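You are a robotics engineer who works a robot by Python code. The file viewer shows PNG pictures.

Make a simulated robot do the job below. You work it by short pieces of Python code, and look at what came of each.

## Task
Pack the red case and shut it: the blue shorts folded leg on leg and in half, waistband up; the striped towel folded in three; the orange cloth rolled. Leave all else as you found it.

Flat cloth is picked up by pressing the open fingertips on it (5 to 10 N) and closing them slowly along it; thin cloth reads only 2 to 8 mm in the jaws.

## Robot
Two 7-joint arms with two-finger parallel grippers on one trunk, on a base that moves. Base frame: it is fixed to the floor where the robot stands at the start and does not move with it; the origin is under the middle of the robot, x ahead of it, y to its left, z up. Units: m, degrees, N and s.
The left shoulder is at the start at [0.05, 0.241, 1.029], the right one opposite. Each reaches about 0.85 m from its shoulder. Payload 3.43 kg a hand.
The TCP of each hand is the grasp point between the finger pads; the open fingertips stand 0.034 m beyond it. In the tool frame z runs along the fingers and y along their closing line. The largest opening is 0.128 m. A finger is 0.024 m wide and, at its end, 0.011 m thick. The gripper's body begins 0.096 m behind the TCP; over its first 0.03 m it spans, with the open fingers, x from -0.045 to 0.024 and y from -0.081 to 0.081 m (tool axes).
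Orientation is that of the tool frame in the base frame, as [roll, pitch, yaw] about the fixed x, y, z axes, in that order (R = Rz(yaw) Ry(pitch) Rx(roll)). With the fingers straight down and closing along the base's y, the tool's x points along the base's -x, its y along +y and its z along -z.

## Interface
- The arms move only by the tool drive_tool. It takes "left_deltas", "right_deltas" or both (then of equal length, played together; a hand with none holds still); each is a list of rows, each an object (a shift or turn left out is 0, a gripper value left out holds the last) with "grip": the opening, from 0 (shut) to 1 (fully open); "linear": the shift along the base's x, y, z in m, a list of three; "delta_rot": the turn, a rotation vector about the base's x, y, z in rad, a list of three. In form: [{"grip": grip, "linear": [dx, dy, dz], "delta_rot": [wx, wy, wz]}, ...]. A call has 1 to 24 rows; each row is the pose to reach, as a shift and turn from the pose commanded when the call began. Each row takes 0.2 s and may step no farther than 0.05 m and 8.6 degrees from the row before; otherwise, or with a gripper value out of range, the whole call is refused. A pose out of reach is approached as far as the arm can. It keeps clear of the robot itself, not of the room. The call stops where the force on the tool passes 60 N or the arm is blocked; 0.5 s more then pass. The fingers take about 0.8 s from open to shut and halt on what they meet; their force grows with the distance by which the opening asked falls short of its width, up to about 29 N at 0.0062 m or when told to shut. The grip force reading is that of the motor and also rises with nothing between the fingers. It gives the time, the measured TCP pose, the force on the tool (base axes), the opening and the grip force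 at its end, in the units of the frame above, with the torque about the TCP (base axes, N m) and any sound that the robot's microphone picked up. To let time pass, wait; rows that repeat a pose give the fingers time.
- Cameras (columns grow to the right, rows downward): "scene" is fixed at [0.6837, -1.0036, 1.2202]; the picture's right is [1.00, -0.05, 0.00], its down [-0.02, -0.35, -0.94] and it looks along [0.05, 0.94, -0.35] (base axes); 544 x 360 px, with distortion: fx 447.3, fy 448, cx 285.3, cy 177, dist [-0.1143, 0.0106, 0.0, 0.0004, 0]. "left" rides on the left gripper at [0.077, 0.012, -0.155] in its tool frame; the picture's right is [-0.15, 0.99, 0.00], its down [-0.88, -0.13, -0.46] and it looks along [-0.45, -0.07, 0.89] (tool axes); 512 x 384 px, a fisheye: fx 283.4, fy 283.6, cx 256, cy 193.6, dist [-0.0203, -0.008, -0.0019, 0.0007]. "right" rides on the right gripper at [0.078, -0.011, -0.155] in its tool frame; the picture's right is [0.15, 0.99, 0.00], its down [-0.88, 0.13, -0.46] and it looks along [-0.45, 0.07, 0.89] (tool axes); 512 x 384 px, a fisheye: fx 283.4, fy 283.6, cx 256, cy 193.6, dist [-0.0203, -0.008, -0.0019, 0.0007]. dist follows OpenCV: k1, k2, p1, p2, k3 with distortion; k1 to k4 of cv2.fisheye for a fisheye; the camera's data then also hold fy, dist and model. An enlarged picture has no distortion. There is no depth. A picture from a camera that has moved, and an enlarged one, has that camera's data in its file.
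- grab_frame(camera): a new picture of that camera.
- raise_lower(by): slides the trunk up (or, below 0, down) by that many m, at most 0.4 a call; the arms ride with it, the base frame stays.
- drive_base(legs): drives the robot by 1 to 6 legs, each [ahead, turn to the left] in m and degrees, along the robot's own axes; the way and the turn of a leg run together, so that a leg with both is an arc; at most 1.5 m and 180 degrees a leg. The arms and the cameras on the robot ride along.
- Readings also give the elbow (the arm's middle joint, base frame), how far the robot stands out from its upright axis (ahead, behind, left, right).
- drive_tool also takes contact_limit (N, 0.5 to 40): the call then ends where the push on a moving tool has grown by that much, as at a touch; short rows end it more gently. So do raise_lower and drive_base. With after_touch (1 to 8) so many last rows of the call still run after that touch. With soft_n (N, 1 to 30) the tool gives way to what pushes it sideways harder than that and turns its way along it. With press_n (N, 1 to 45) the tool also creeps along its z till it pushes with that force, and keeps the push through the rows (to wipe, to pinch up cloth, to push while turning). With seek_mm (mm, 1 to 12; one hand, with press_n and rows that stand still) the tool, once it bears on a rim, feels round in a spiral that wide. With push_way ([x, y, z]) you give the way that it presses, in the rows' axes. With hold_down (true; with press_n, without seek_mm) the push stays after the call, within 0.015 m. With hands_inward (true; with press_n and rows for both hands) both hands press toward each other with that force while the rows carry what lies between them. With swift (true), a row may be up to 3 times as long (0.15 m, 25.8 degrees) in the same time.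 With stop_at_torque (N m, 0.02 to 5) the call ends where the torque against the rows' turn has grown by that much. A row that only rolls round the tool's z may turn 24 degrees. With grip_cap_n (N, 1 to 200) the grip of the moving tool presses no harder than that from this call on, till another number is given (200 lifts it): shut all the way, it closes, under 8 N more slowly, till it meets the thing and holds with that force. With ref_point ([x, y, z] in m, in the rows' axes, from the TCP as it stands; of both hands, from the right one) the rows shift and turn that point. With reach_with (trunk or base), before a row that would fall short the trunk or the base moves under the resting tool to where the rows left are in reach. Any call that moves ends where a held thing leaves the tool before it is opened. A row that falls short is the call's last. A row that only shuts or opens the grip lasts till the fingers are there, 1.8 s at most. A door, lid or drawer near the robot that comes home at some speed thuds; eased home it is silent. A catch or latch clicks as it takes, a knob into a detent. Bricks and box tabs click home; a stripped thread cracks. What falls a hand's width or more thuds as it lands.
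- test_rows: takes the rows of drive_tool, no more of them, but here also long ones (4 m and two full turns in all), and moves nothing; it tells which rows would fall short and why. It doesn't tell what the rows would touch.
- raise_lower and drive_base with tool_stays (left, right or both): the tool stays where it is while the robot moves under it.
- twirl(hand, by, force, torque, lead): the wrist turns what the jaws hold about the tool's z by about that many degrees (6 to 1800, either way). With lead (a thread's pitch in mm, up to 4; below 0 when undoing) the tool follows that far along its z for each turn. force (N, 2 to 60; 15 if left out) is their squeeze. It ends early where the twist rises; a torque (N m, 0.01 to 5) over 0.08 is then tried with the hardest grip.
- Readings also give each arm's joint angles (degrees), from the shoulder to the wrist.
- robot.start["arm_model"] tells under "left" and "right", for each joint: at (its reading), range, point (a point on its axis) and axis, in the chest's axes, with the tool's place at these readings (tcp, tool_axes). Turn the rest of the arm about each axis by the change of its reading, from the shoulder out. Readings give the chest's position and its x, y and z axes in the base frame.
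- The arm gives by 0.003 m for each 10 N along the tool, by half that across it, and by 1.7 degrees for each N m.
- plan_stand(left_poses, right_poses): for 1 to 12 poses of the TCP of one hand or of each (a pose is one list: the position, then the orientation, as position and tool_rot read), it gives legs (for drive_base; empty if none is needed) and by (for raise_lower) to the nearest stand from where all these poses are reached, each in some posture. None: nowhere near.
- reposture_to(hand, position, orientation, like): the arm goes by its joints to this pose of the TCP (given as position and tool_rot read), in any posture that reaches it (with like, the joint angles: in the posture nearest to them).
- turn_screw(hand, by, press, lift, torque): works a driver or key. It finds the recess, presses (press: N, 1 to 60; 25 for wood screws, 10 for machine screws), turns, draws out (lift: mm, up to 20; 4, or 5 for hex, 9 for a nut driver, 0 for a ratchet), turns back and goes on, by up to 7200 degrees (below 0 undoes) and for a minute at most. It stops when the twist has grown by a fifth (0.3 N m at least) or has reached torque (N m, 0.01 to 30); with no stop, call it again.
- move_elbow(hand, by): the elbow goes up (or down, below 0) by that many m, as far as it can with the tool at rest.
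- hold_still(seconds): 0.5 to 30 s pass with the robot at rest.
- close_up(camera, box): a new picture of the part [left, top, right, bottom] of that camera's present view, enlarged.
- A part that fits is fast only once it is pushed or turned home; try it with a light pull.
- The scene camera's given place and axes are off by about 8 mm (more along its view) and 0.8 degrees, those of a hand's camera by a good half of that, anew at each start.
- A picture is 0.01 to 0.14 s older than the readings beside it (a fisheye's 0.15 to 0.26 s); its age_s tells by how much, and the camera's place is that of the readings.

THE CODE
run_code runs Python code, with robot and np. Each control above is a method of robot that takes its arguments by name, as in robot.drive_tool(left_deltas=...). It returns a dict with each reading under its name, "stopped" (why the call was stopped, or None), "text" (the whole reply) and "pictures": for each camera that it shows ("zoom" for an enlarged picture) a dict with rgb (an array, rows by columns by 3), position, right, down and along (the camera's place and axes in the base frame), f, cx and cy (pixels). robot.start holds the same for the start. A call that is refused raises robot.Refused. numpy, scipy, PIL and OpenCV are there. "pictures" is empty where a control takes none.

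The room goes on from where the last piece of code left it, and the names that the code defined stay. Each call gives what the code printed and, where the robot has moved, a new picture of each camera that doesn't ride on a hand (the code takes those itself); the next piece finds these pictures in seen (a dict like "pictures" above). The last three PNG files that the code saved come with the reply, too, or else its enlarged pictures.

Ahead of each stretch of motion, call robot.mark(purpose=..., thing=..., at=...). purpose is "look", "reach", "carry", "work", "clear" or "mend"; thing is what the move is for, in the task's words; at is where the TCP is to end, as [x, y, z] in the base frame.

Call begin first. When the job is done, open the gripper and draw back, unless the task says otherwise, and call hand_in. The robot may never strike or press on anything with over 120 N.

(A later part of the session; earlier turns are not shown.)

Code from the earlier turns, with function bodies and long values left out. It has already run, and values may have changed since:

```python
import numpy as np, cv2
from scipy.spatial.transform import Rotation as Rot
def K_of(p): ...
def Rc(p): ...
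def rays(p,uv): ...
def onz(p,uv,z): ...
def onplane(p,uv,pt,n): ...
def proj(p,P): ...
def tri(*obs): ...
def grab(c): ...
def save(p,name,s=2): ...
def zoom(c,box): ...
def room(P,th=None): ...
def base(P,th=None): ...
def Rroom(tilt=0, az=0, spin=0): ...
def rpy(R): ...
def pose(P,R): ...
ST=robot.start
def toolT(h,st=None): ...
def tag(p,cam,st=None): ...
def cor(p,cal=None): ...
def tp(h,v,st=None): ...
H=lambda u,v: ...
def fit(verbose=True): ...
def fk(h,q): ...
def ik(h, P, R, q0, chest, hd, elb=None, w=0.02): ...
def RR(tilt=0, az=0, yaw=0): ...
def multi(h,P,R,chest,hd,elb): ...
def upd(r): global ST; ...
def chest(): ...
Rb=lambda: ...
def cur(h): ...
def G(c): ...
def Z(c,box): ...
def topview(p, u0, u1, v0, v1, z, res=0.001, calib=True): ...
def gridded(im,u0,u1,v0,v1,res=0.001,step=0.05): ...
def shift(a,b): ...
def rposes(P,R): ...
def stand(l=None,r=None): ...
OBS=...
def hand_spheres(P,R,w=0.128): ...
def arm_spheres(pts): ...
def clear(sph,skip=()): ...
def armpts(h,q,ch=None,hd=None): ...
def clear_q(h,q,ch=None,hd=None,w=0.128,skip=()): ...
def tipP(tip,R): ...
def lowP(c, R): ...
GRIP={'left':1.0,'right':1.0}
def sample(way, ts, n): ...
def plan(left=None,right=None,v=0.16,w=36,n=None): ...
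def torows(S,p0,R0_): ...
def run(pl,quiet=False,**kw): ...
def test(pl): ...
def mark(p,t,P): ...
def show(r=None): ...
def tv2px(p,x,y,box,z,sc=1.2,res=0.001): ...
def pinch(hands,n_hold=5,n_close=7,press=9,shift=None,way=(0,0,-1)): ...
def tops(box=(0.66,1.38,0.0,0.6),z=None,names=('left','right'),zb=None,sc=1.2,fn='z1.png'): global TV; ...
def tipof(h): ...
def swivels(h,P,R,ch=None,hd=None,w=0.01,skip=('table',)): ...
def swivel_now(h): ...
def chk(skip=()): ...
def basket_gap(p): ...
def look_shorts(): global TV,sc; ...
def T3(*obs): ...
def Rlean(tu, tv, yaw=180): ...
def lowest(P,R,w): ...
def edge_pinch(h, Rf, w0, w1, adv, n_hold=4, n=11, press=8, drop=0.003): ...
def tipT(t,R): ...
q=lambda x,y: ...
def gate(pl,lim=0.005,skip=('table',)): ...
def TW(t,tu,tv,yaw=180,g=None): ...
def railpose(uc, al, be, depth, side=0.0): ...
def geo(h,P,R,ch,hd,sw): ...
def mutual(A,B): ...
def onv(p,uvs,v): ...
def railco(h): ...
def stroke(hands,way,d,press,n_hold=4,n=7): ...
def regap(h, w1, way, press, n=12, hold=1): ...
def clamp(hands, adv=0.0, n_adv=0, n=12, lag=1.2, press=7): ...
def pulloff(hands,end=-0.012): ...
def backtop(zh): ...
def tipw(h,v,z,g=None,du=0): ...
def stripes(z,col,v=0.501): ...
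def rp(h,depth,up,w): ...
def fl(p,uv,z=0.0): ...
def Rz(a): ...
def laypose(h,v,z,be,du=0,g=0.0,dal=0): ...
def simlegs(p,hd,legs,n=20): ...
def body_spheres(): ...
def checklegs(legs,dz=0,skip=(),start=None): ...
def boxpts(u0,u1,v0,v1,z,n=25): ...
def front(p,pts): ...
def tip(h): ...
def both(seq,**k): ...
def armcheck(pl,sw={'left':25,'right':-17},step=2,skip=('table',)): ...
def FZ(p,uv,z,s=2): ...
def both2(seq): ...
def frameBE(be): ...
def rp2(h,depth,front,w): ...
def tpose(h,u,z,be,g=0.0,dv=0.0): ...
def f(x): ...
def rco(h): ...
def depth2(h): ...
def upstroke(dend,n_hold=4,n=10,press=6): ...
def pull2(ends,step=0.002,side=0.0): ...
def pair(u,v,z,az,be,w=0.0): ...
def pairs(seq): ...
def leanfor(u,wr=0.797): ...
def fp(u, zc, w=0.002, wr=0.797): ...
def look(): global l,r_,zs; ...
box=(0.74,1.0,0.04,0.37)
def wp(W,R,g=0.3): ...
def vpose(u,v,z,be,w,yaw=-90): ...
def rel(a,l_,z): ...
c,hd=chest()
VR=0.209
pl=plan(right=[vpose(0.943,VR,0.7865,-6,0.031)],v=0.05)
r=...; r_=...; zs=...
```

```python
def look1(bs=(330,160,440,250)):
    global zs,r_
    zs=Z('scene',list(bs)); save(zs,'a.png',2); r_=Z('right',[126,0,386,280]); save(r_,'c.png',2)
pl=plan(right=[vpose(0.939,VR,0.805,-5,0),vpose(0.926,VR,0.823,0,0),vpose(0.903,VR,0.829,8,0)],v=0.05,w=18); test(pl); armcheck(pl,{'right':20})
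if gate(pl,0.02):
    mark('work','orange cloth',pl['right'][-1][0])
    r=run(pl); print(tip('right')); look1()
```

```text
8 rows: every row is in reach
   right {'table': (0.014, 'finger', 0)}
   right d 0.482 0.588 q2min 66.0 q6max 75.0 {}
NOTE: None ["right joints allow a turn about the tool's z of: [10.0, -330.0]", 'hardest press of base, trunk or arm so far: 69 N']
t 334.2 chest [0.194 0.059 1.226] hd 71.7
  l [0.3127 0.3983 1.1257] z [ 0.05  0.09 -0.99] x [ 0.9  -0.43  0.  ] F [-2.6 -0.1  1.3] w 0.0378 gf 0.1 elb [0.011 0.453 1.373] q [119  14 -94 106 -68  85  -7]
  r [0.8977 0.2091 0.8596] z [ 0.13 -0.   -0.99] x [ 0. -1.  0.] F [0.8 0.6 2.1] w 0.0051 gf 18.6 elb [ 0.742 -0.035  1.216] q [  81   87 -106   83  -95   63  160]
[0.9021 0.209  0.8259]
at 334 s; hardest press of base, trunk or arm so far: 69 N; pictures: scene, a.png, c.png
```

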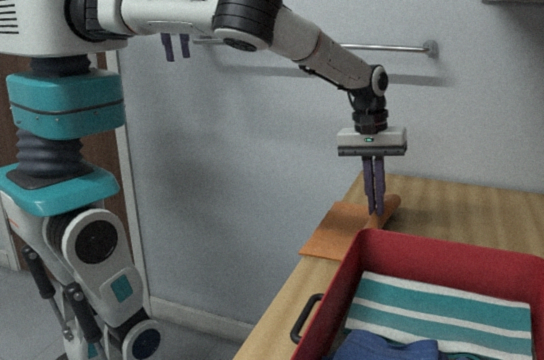

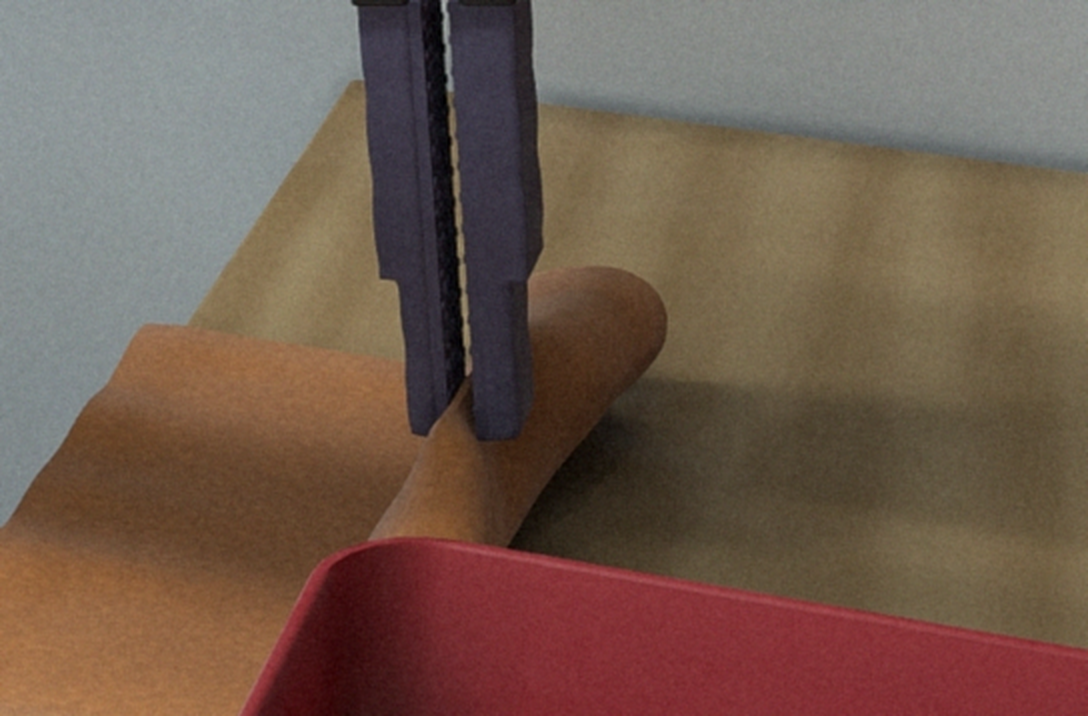

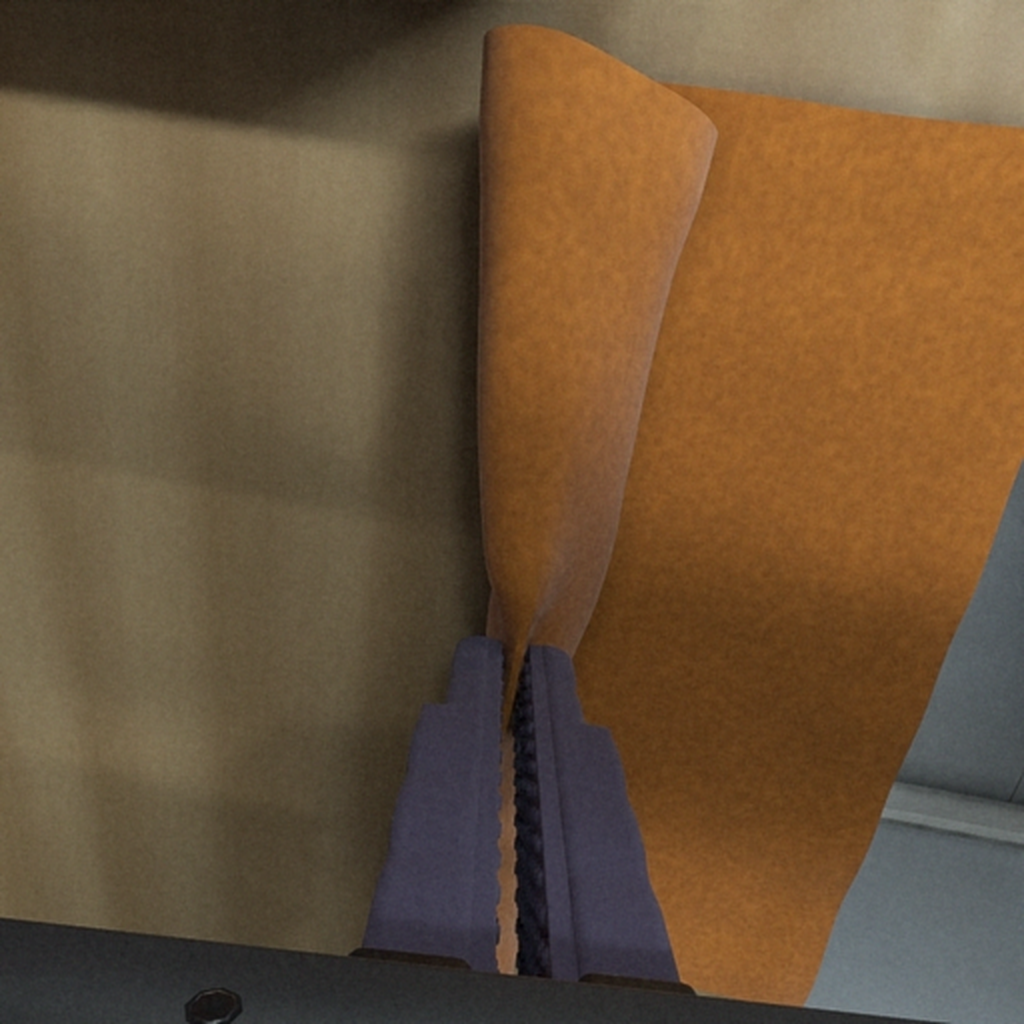

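```python
pl=plan(right=[vpose(0.886,VR,0.823,11,0),vpose(0.872,VR,0.81,14,0)],v=0.04,w=18); test(pl); armcheck(pl,{'right':20})
if gate(pl,0.02):
    mark('work','orange cloth',pl['right'][-1][0])
    r=run(pl); print(tip('right')); look1((310,170,430,270))
```

```text
5 rows: every row is in reach
   right {'table': (0.029, 'finger', 4)}
   right d 0.437 0.473 q2min 85.0 q6max 61.0 {}
NOTE: None ["right joints allow a turn about the tool's z of: [30.0, -350.0]", 'hardest press of base, trunk or arm so far: 69 N']
t 338.7 chest [0.194 0.059 1.226] hd 71.7
  l [0.3126 0.3982 1.1257] z [ 0.05  0.09 -0.99] x [ 0.9  -0.43  0.  ] F [-2.   1.   1.9] w 0.0378 gf 0.1 elb [0.011 0.452 1.374] q [119  14 -94 106 -68  85  -7]
  r [0.8633 0.2087 0.8428] z [ 0.25  0.   -0.97] x [-0. -1. -0.] F [ 0.1 -0.2  1.2] w 0.0051 gf 17.9 elb [ 0.686 -0.068  1.066] q [ -13   58   15   97 -134   88  160]
[0.8718 0.2088 0.8099]
at 339 s; hardest press of base, trunk or arm so far: 69 N; pictures: scene, a.png, c.png
```

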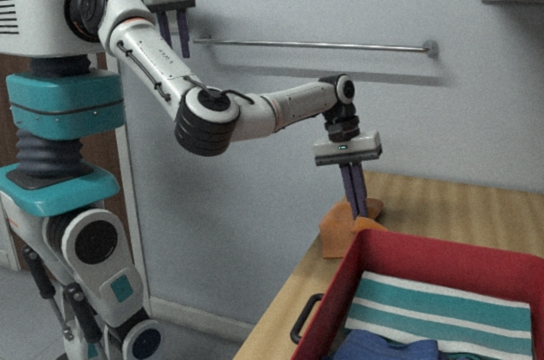

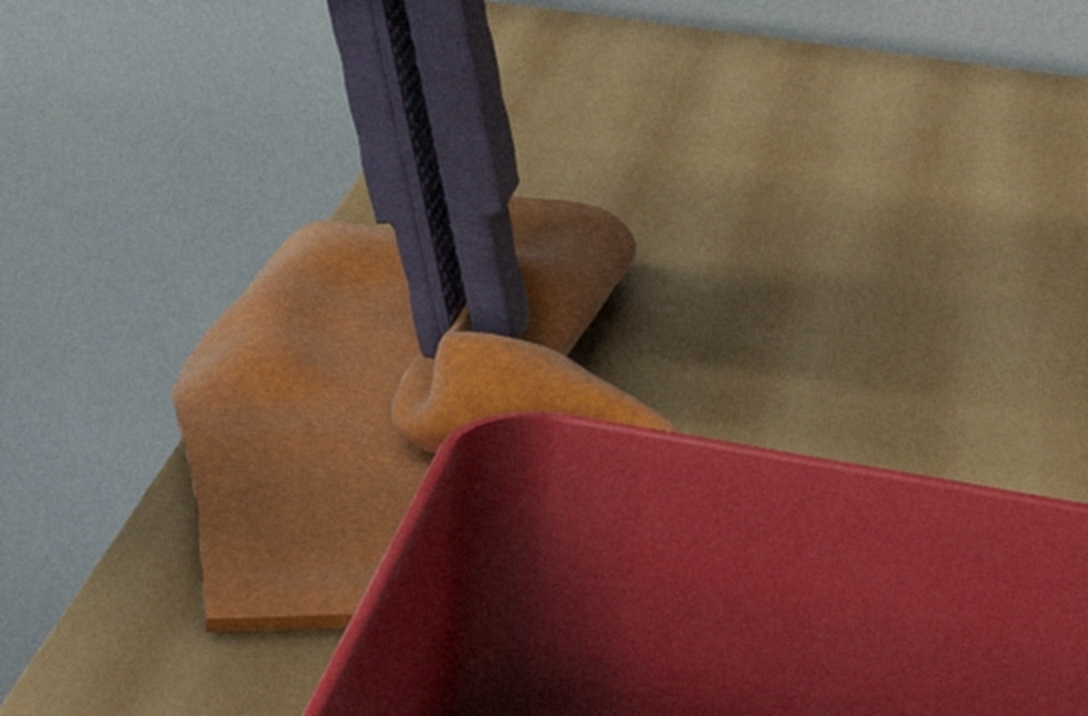

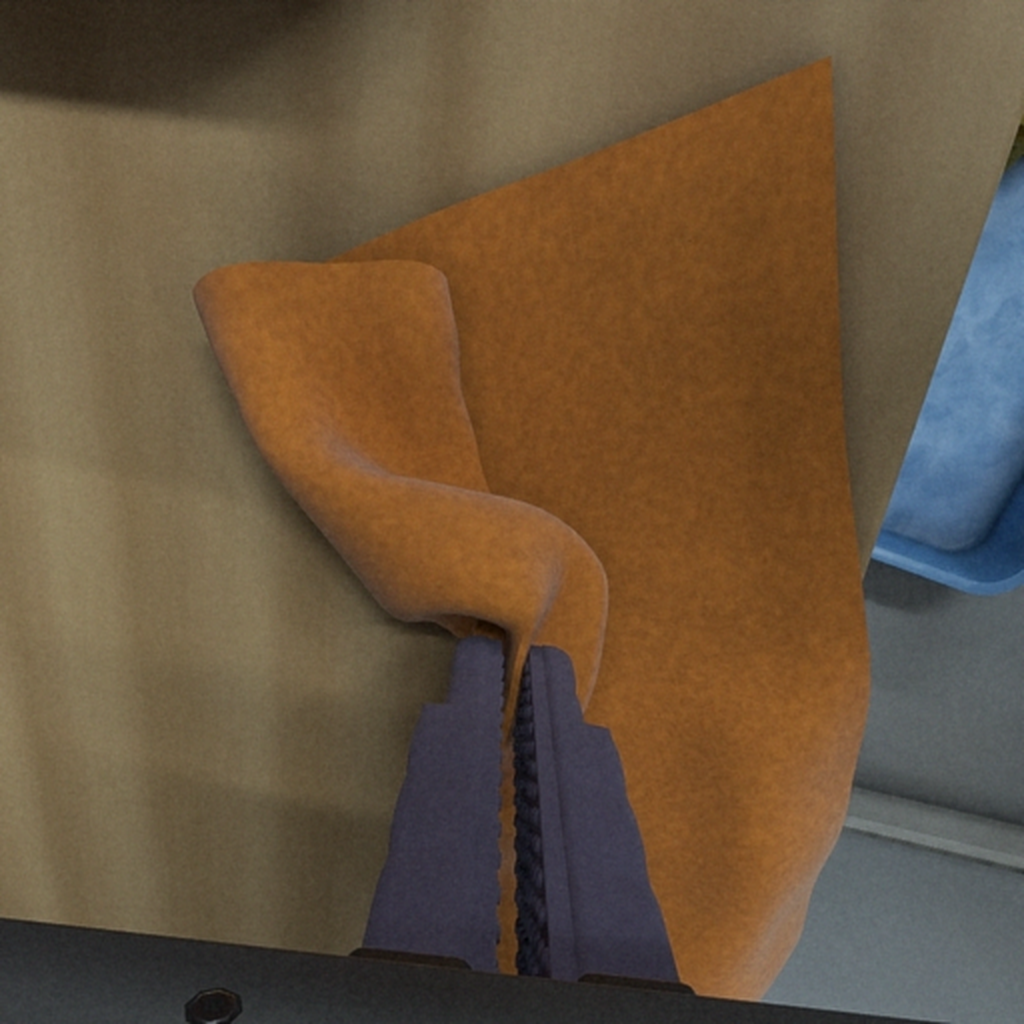

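```python
chk()
pl=plan(right=[vpose(0.888,VR,0.826,10,0),vpose(0.92,VR+0.003,0.826,3,0),vpose(0.955,VR+0.008,0.808,2,0),vpose(0.985,VR+0.012,0.80,6,0)],v=0.05,w=18); test(pl); armcheck(pl,{'right':-20})
if gate(pl,0.02):
    mark('mend','orange cloth',pl['right'][-1][0])
    r=run(pl); chk(); print(tip('right')); look1((320,160,460,260))
```

```text
left swivel,d (21, 0.4) [(0.068, 'rail', 'finger'), (0.076, 'brk1', 'finger'), (0.084, 'wall', 'upper')]
   right swivel,d (-24, 0.435) [(0.028, 'table', 'finger'), (0.138, 'cleft', 'finger'), (0.144, 'cfront', 'finger')]
14 rows: every row is in reach
   right {'table': (0.02, 'finger', 13)}
   right d 0.441 0.574 q2min 62.0 q6max 86.0 {}
NOTE: None ["right joints allow a turn about the tool's z of: [50.0, -300.0]", 'hardest press of base, trunk or arm so far: 69 N']
t 342.0 chest [0.194 0.058 1.226] hd 71.7
  l [0.3126 0.3981 1.1258] z [ 0.05  0.09 -0.99] x [ 0.9  -0.43  0.  ] F [-2.2  0.8  2. ] w 0.0378 gf 0.0 elb [0.011 0.452 1.374] q [119  14 -94 106 -68  85  -7]
  r [0.9819 0.2213 0.8342] z [ 0.1  -0.01 -0.99] x [ 0.   -1.    0.01] F [-0.9 -0.1  1.6] w 0.0051 gf 17.9 elb [0.717 0.043 1.09 ] q [  29   58   -7   47 -131   84  130]
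   left swivel,d (21, 0.4) [(0.069, 'rail', 'finger'), (0.076, 'brk1', 'finger'), (0.084, 'wall', 'upper')]
   right swivel,d (-34, 0.575) [(0.02, 'table', 'finger'), (0.126, 'cleft', 'cam'), (0.141, 'cfront', 'cam')]
[0.9853 0.2212 0.8004]
at 342 s; hardest press of base, trunk or arm so far: 69 N; pictures: scene, a.png, c.png
```

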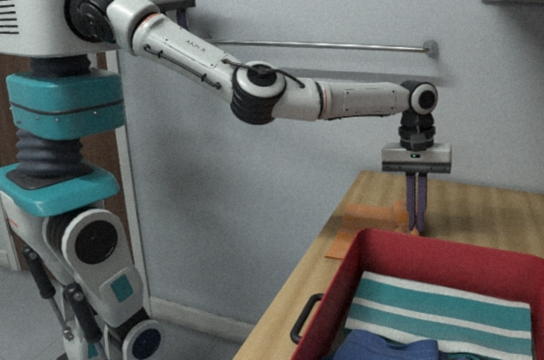

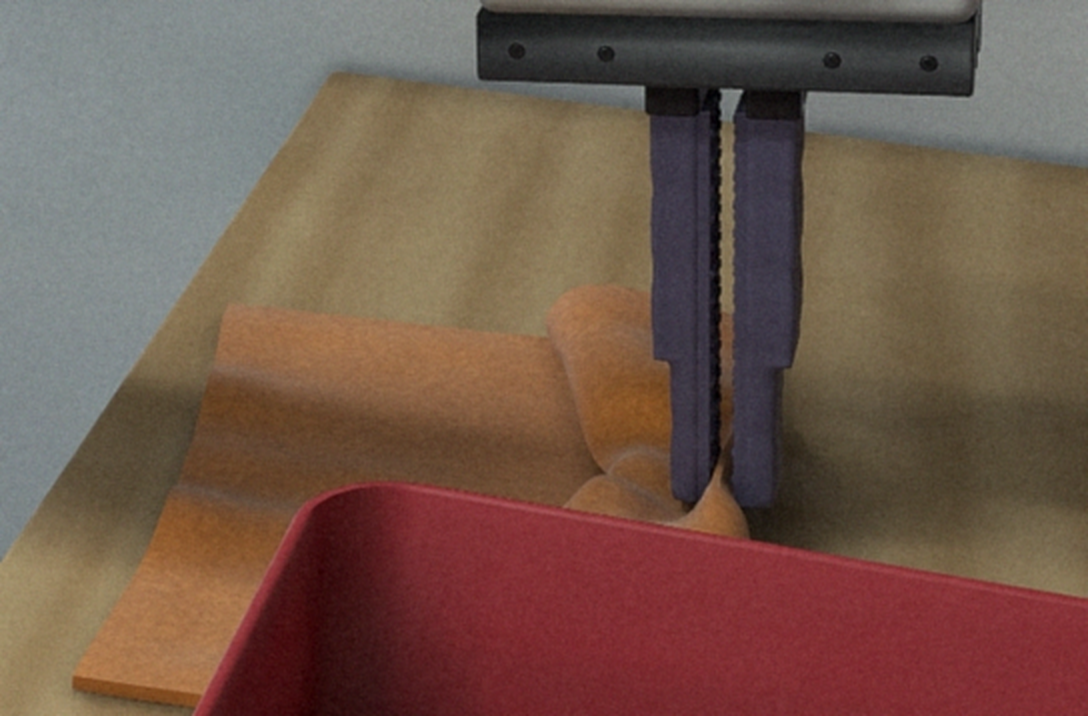

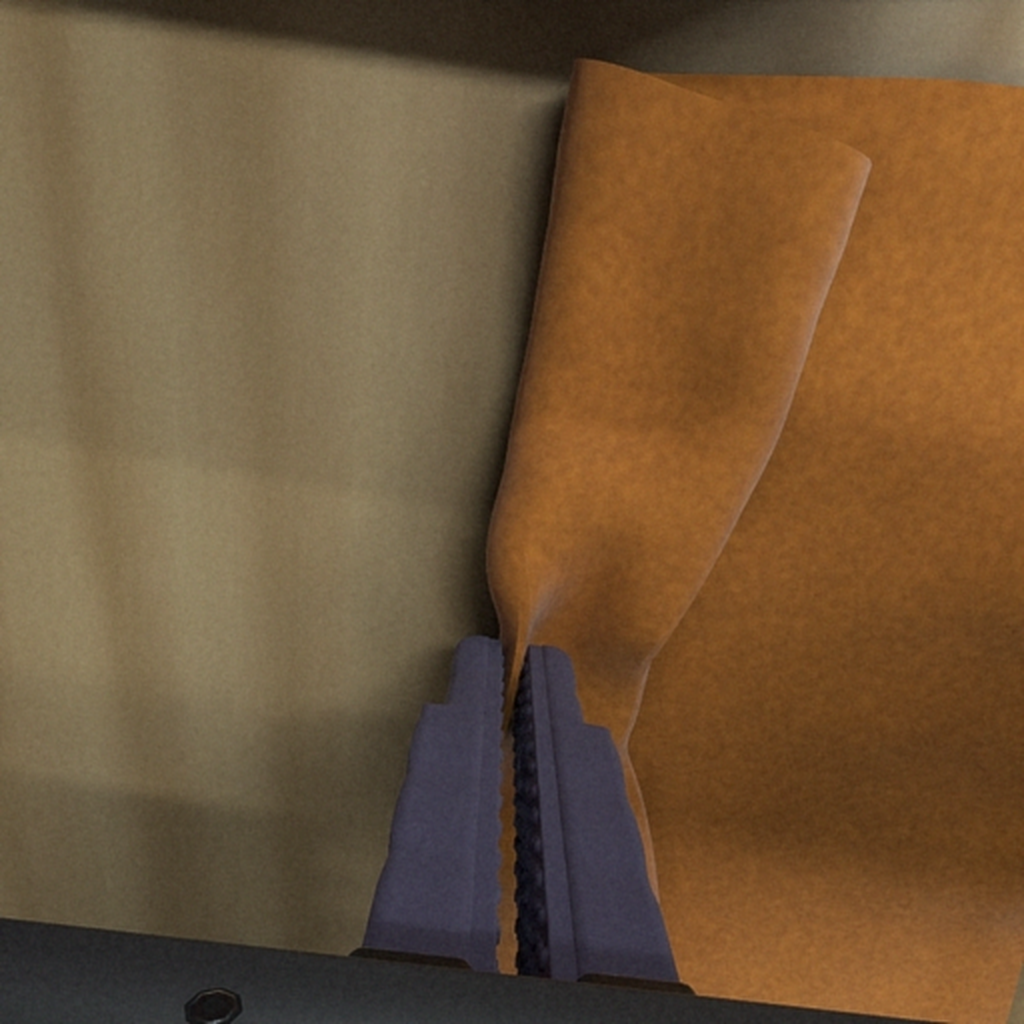

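```python
def vp(u,v,z,az,w,be=0):
    R=Rlean(be,0,180)@np.eye(3) if False else Rot.from_euler('y',-be,degrees=True).as_matrix()@Rz(az)@Rlean(0,0,180)
    return (np.array([u,v,z])-0.034*R[:,2],R,w/0.128)
print(np.abs(vp(0.9,0.2,0.8,-90,0,10)[1]-vpose(0.9,0.2,0.8,10,0)[1]).max())
pl=plan(right=[vp(0.974,0.221,0.792,-90,0,4),vp(0.975,0.221,0.797,-90,0.022,4),vp(0.972,0.221,0.83,-90,0.03,3),vp(0.955,0.219,0.85,-45,0.08,0),vp(0.945,0.218,0.84,0,0.12,0)],v=0.06,w=40); test(pl); armcheck(pl,{'right':-30})
if gate(pl,0.02):
    mark('reach','orange cloth',pl['right'][-1][0])
    r=run(pl); chk(); print(tip('right'))
    zs=Z('scene',[320,160,460,260]); save(zs,'a.png',2); r_=Z('right',[60,40,452,330]); save(r_,'c.png',2)
    box=(0.76,1.04,0.04,0.39); save(gridded(topview(r_,*box,0.79,res=0.0005),*box,res=0.0005,step=0.02),'b.png',1)
```

```text
3.855764100600519e-17
19 rows: every row is in reach
   right {'table': (0.013, 'finger', 1)}
   right d 0.553 0.574 q2min 58.0 q6max 92.0 {}
NOTE: None ["right joints allow a turn about the tool's z of: [130.0, -220.0]", 'hardest press of base, trunk or arm so far: 69 N']
t 346.3 chest [0.194 0.058 1.227] hd 71.7
  l [0.3126 0.3981 1.1258] z [ 0.05  0.09 -0.99] x [ 0.9  -0.43  0.  ] F [-2.2  0.   1.2] w 0.0378 gf 0.0 elb [0.011 0.452 1.375] q [119  14 -94 106 -68  85  -7]
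  r [0.9455 0.218  0.874 ] z [ 0.  0. -1.] x [1. 0. 0.] F [-1.2  1.3  2.6] w 0.1197 gf 0.0 elb [0.73  0.008 1.12 ] q [  24   67  -13   58 -115   90   47]
   left swivel,d (21, 0.399) [(0.069, 'rail', 'finger'), (0.076, 'brk1', 'finger'), (0.084, 'wall', 'upper')]
   right swivel,d (-22, 0.552) [(0.061, 'table', 'finger'), (0.082, 'cleft', 'finger'), (0.093, 'cfront', 'finger')]
[0.9456 0.218  0.84  ]
at 346 s; hardest press of base, trunk or arm so far: 69 N; pictures: scene, a.png, c.png, b.png
```

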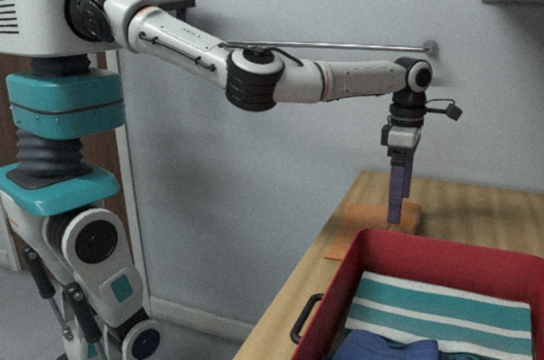

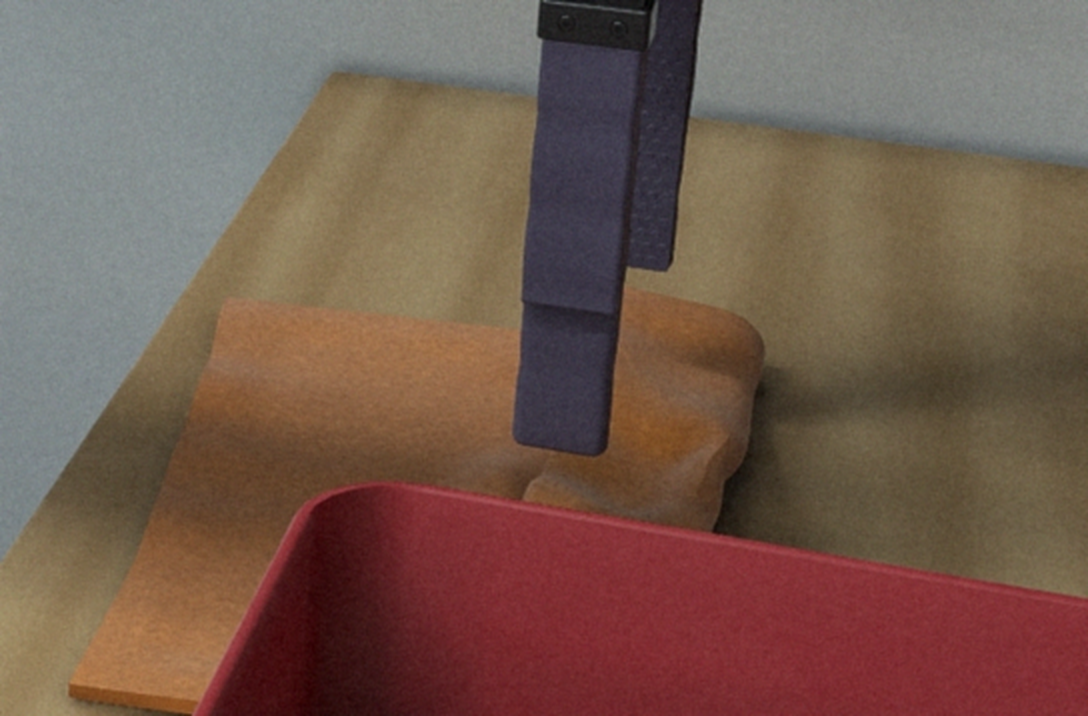

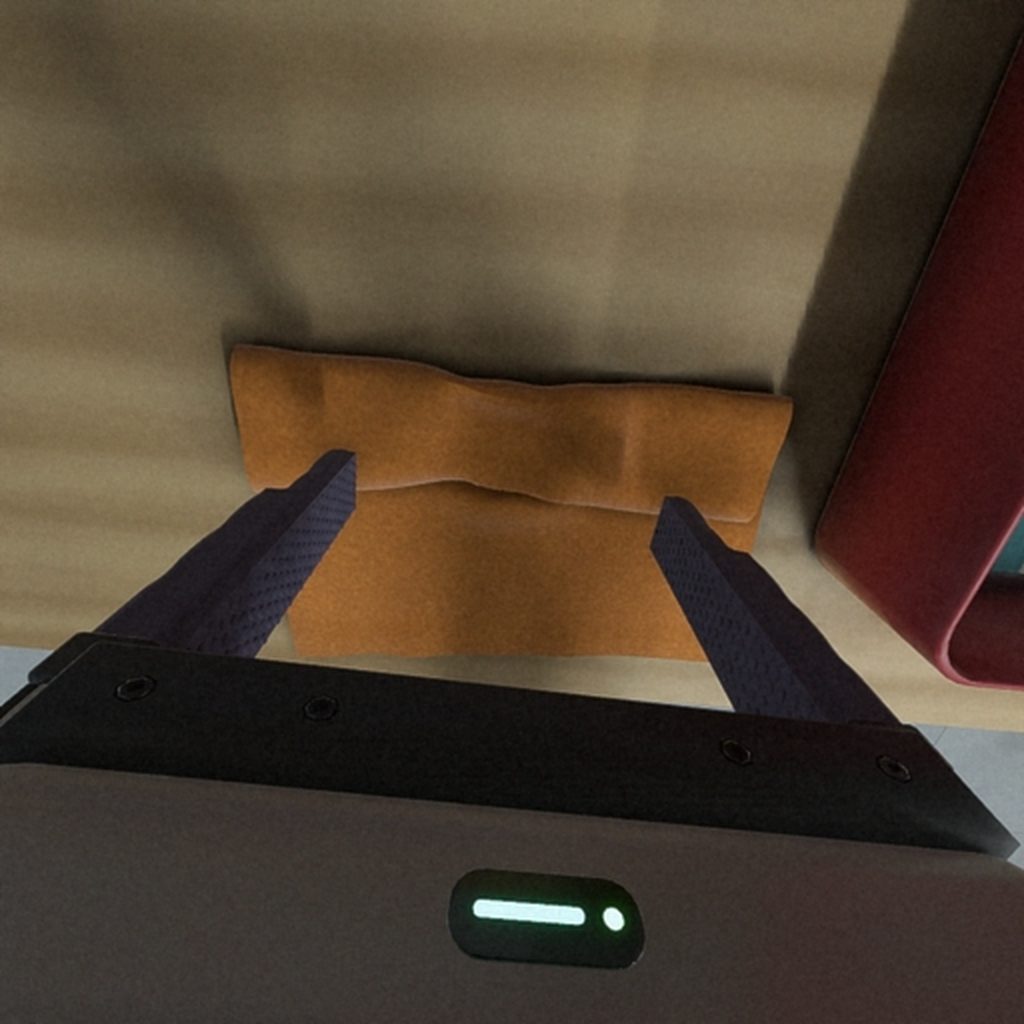

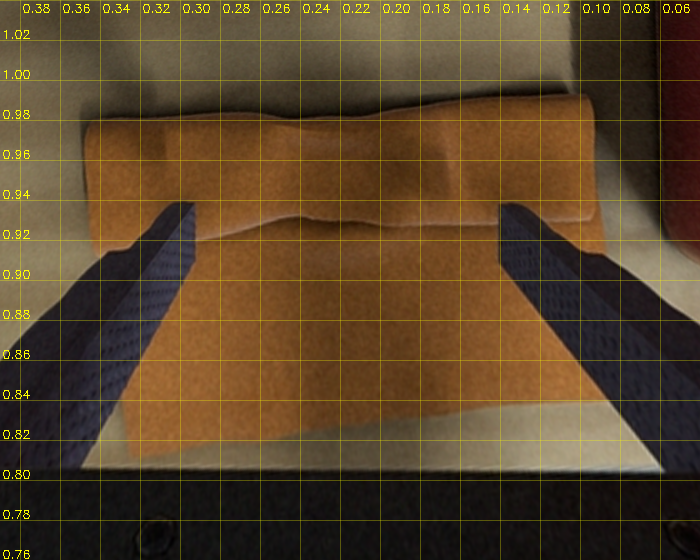

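```python
def twistpose(f,z):
    az=3+175.5*f; cu=np.interp(f,[0,0.3,0.62,1],[0.913,0.93,0.925,0.879]); cv_=np.interp(f,[0,0.2,0.8,1],[0.216,0.232,0.232,0.206]); a=np.radians(az)
    return vp(cu+0.04*np.cos(a),cv_+0.04*np.sin(a),z,az,0.12)
for f_ in (0,.25,.5,.75,1):
    P,R,g=twistpose(f_,0.787); print(f_,P.round(3),np.round(geo('right',P,R,*chest(),-22)[:3],2),clear(hand_spheres(P,R,0.12),('table',))[0])
P,R,g=twistpose(0,0.789); pl=plan(right=[(P+[0,0,0.02],R,g),(P,R,g)],v=0.06)
full={'right':pl['right']+[twistpose(f_,0.789) for f_ in np.linspace(0.06,1,17)]}; test(full)
if gate(full,0.02):
    mark('reach','orange cloth',P)
    r=run(pl,quiet=True); print(tip('right'),room(ST['right_force'])[0].round(1))
    def twist(f0,f1,n,hold):
        z=tip('right')[2]-(0.001 if hold else 0); S=[twistpose(f0,z)]*hold+[twistpose(f_,z) for f_ in np.linspace(f0,f1,n+1)[1:]]
        r=robot.drive_tool(press_n=6,push_way=[0,0,-1],right_deltas=torows(S,*cur('right'))); show(r); return r
    mark('work','orange cloth',twistpose(0.5,0.787)[0])
    r=twist(0,0.5,14,3); print(tip('right'))
    zs=Z('scene',[300,160,460,270]); save(zs,'a.png',2); r_=Z('right',[60,10,452,330]); save(r_,'c.png',2)
```

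```text
0 [0.953 0.218 0.821] [ 0.57 60.65 81.16] (0.084, 'cleft', 'finger')
0.25 [0.955 0.261 0.821] [ 0.59 55.5  79.36] (0.128, 'cleft', 'body')
0.5 [0.926 0.272 0.821] [ 0.57 57.06 81.43] (0.177, 'cleft', 'body')
0.75 [0.881 0.26  0.821] [ 0.53 59.67 84.37] (0.134, 'cleft', 'body')
1 [0.839 0.207 0.821] [ 0.47 59.91 86.9 ] (0.086, 'cleft', 'body')
22 rows: every row is in reach
   right {'table': (0.01, 'finger', 4)}
[0.9518 0.2182 0.7906] [-1.7  0.6  7.1]
NOTE: None ["right joints allow a turn about the tool's z of: [220.0, -130.0]", 'hardest press of base, trunk or arm so far: 69 N']
t 351.5 chest [0.193 0.058 1.227] hd 71.7
  l [0.3123 0.3981 1.1258] z [ 0.05  0.09 -0.99] x [ 0.9  -0.43  0.  ] F [-1.8  0.6  1.2] w 0.0378 gf 0.1 elb [0.011 0.452 1.375] q [119  14 -94 106 -68  85  -7]
  r [0.9276 0.2719 0.8247] z [ 0.01 -0.   -1.  ] x [-0.01  1.   -0.  ] F [-0.1  0.8  6.8] w 0.1197 gf 0.1 elb [0.724 0.055 1.106] q [  37   60  -30   50 -115   83  -40]
[0.9278 0.2718 0.7907]
at 351 s; hardest press of base, trunk or arm so far: 69 N; pictures: scene, a.png, c.png
```

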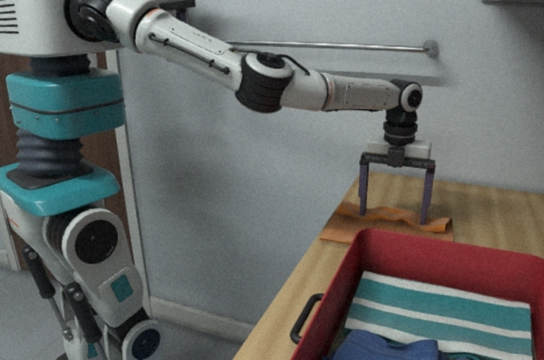

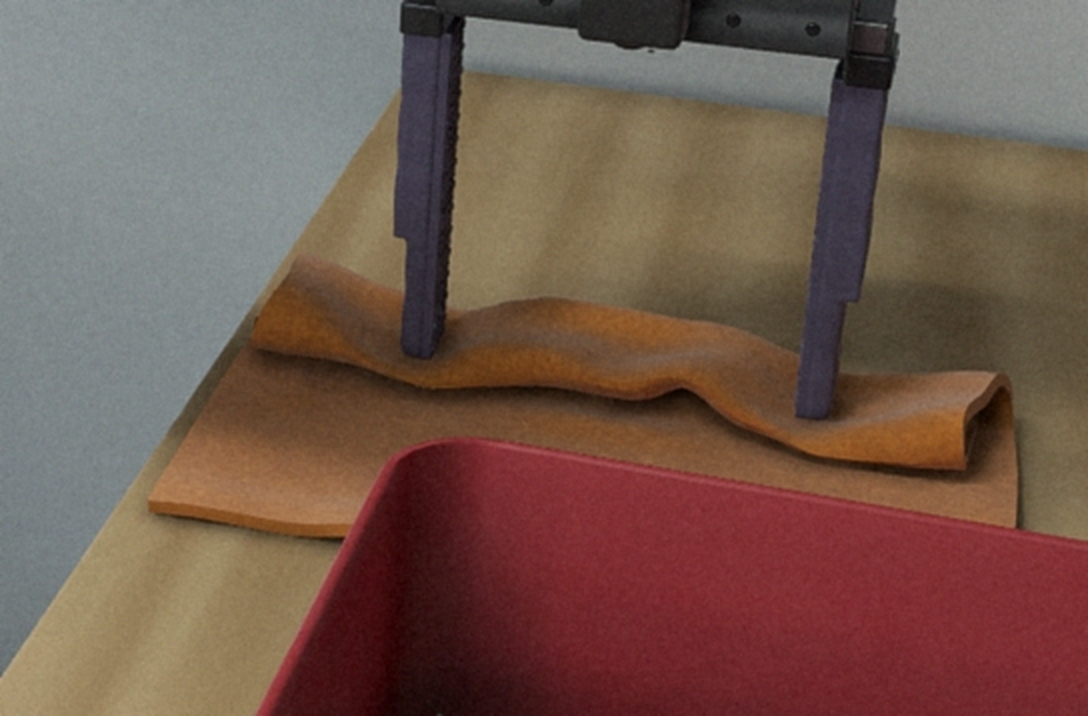

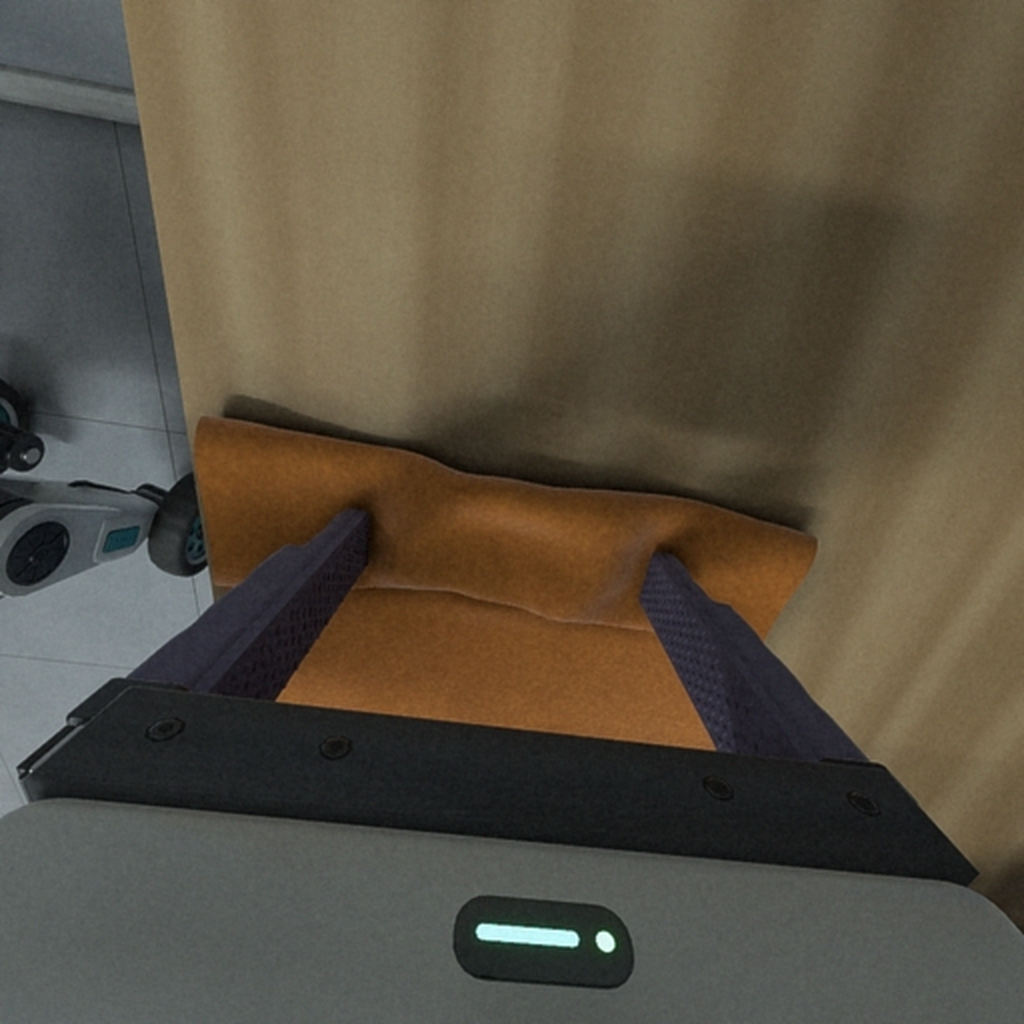

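```python
print(OBS)
print(tip('right'),tip('left'),chest(),GRIP)
s=G('scene'); save(s,'s.png',2); look1()
```

```text
{'wall': ([-1, 0.589, 0], [2, 1, 3]), 'back': ([1.385, -2, 0], [2, 1, 3]), 'rail': ([0.285, 0.503, 1.124], [0.965, 0.519, 1.14]), 'table': ([0.79, -0.37, 0.745], [1.37, 0.575, 0.779]), 'cfront': ([0.899, -0.355, 0.78], [0.908, 0.05, 0.873]), 'cleft': ([0.9, 0.045, 0.78], [1.2, 0.056, 0.875]), 'cright': ([0.893, -0.35, 0.78], [1.2, -0.34, 0.875]), 'cback': ([1.187, -0.35, 0.78], [1.2, 0.056, 0.875]), 'lid': ([1.195, -0.355, 0.873], [1.25, 0.056, 0.95]), 'shelf': ([1.045, -0.6, 1.275], [1.4, 0.59, 2.0]), 'cleat': ([1.055, 0.565, 1.245], [1.4, 0.59, 1.28]), 'cleatR': ([1.05, -0.42, 1.24], [1.4, -0.3, 1.28]), 'lid2': ([1.21, -0.355, 0.95], [1.28, 0.056, 1.05]), 'lid3': ([1.232, -0.355, 1.05], [1.31, 0.056, 1.175]), 'brk1': ([0.272, 0.51, 1.11], [0.316, 0.6, 1.155]), 'brk2': ([0.925, 0.51, 1.11], [0.97, 0.6, 1.155])}
[0.9278 0.2718 0.7907] [0.3139 0.4012 1.092 ] (array([0.1935, 0.0583, 1.2267]), np.float64(71.67125875475669)) {'left': 0.3, 'right': 0.9375}
at 351 s; hardest press of base, trunk or arm so far: 69 N; pictures: s.png, a.png, c.png
```

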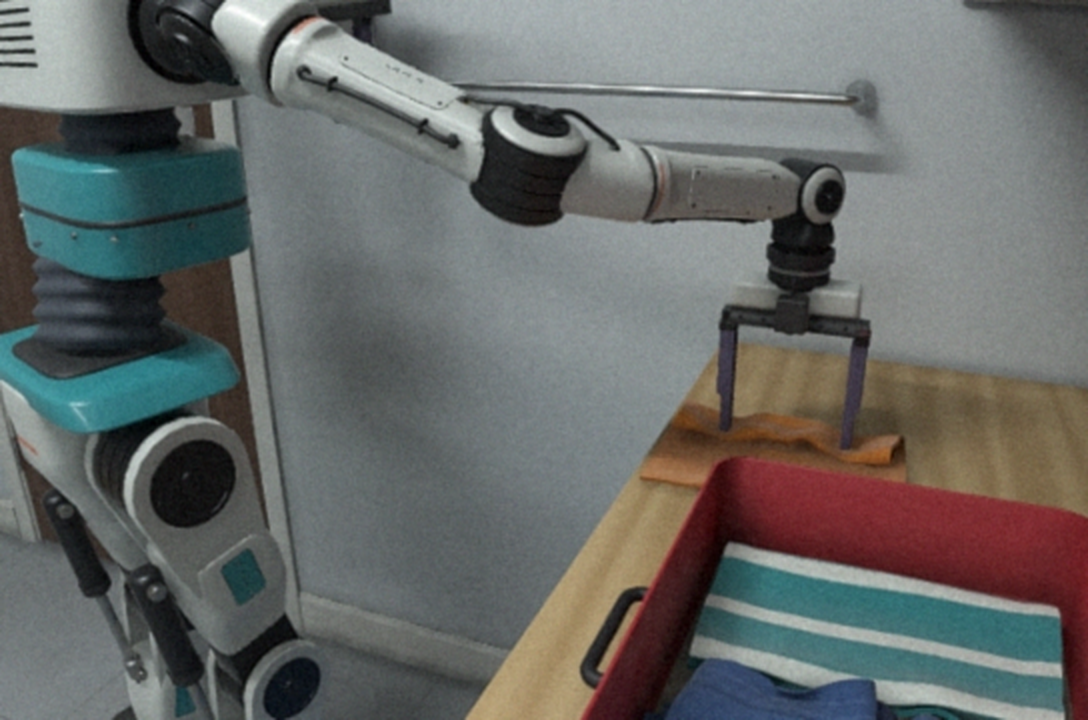

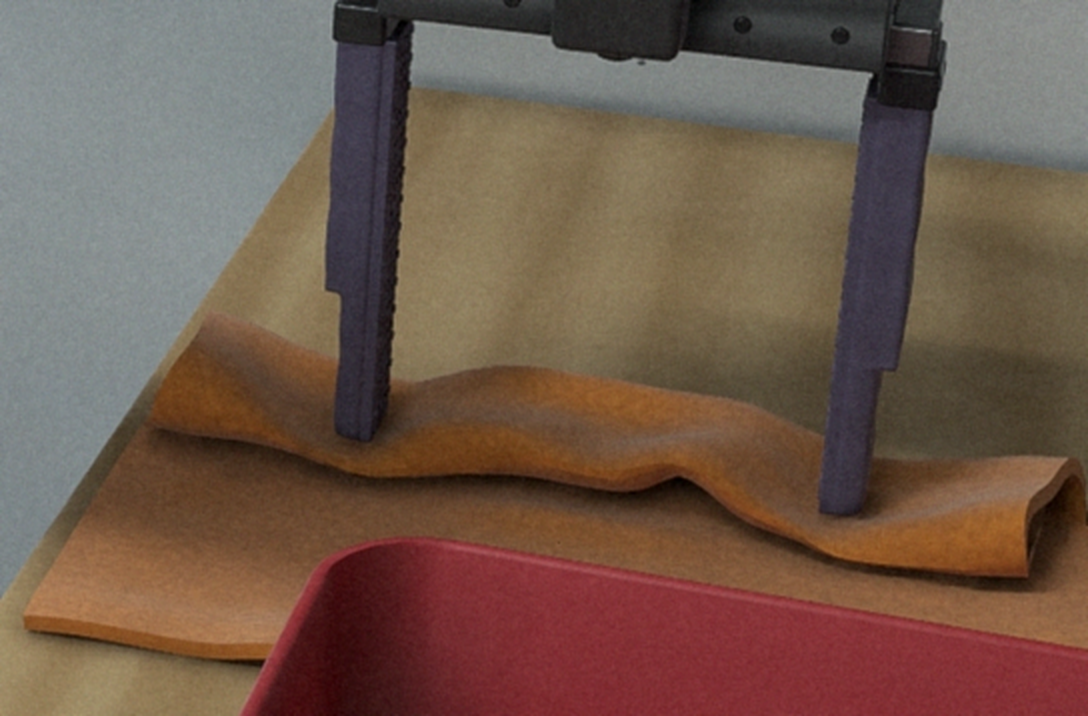

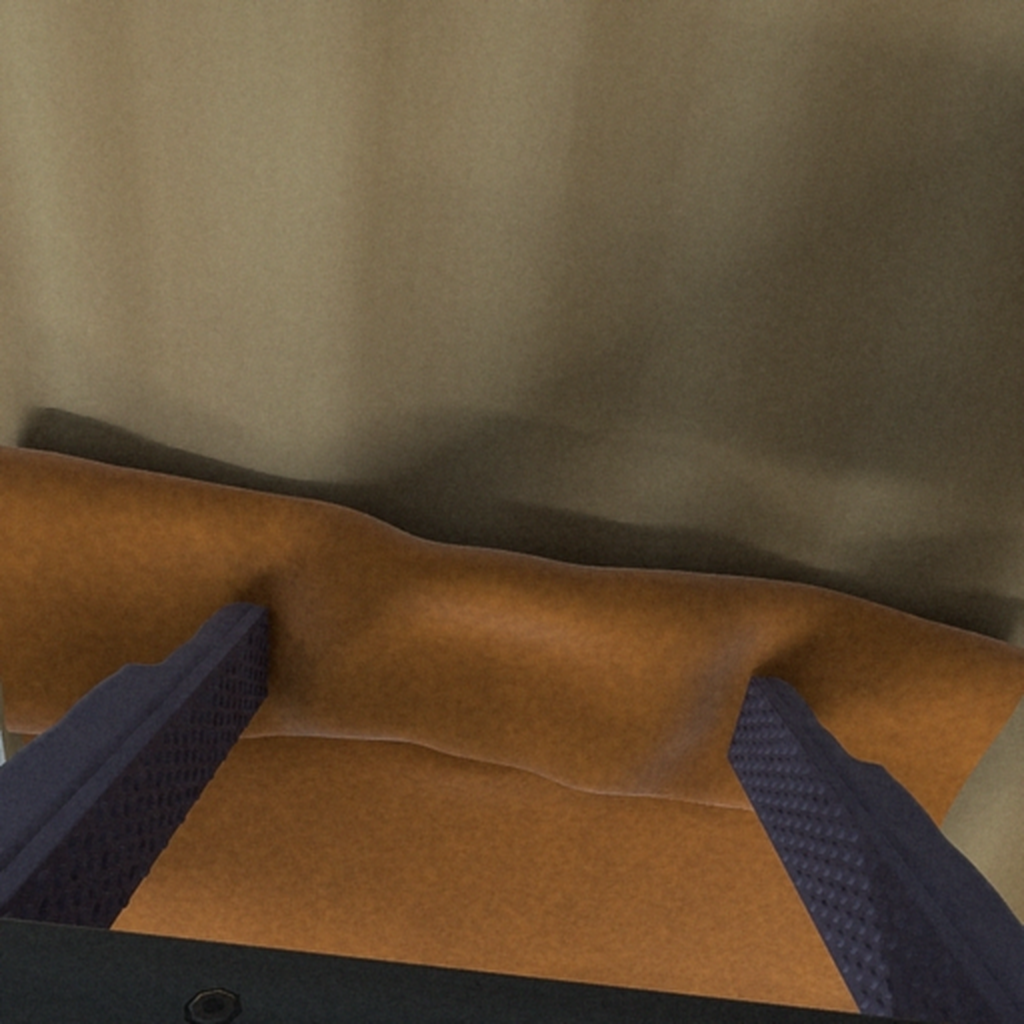

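```python
z=tip('right')[2]; S=[twistpose(f_,z) for f_ in np.linspace(0.5,1,15)[1:]]
ok=gate({'right':S}); armcheck({'right':S}); print(ok)
if ok:
    mark('work','orange cloth',S[-1][0]); r=twist(0.5,1,14,0); print(tip('right')); look1((300,160,440,260))
```

```text
right d 0.469 0.565 q2min 59.0 q6max 84.0 {}
True
NOTE: None ["right joints allow a turn about the tool's z of: [270.0, -60.0]", 'hardest press of base, trunk or arm so far: 69 N']
t 354.7 chest [0.193 0.058 1.227] hd 71.7
  l [0.3122 0.3982 1.1258] z [ 0.05  0.09 -0.99] x [ 0.9  -0.43  0.  ] F [-1.7  0.   0.8] w 0.0378 gf 0.0 elb [0.011 0.452 1.375] q [119  14 -94 106 -68  85  -7]
  r [0.8392 0.2084 0.8242] z [ 0.01 -0.   -1.  ] x [-1.    0.03 -0.01] F [-0.8  2.5  5.9] w 0.1197 gf 0.0 elb [ 0.738 -0.044  1.189] q [   9   84  -34   88  -95   65 -106]
[0.8394 0.2083 0.7902]
at 355 s; hardest press of base, trunk or arm so far: 69 N; pictures: scene, a.png, c.png
```

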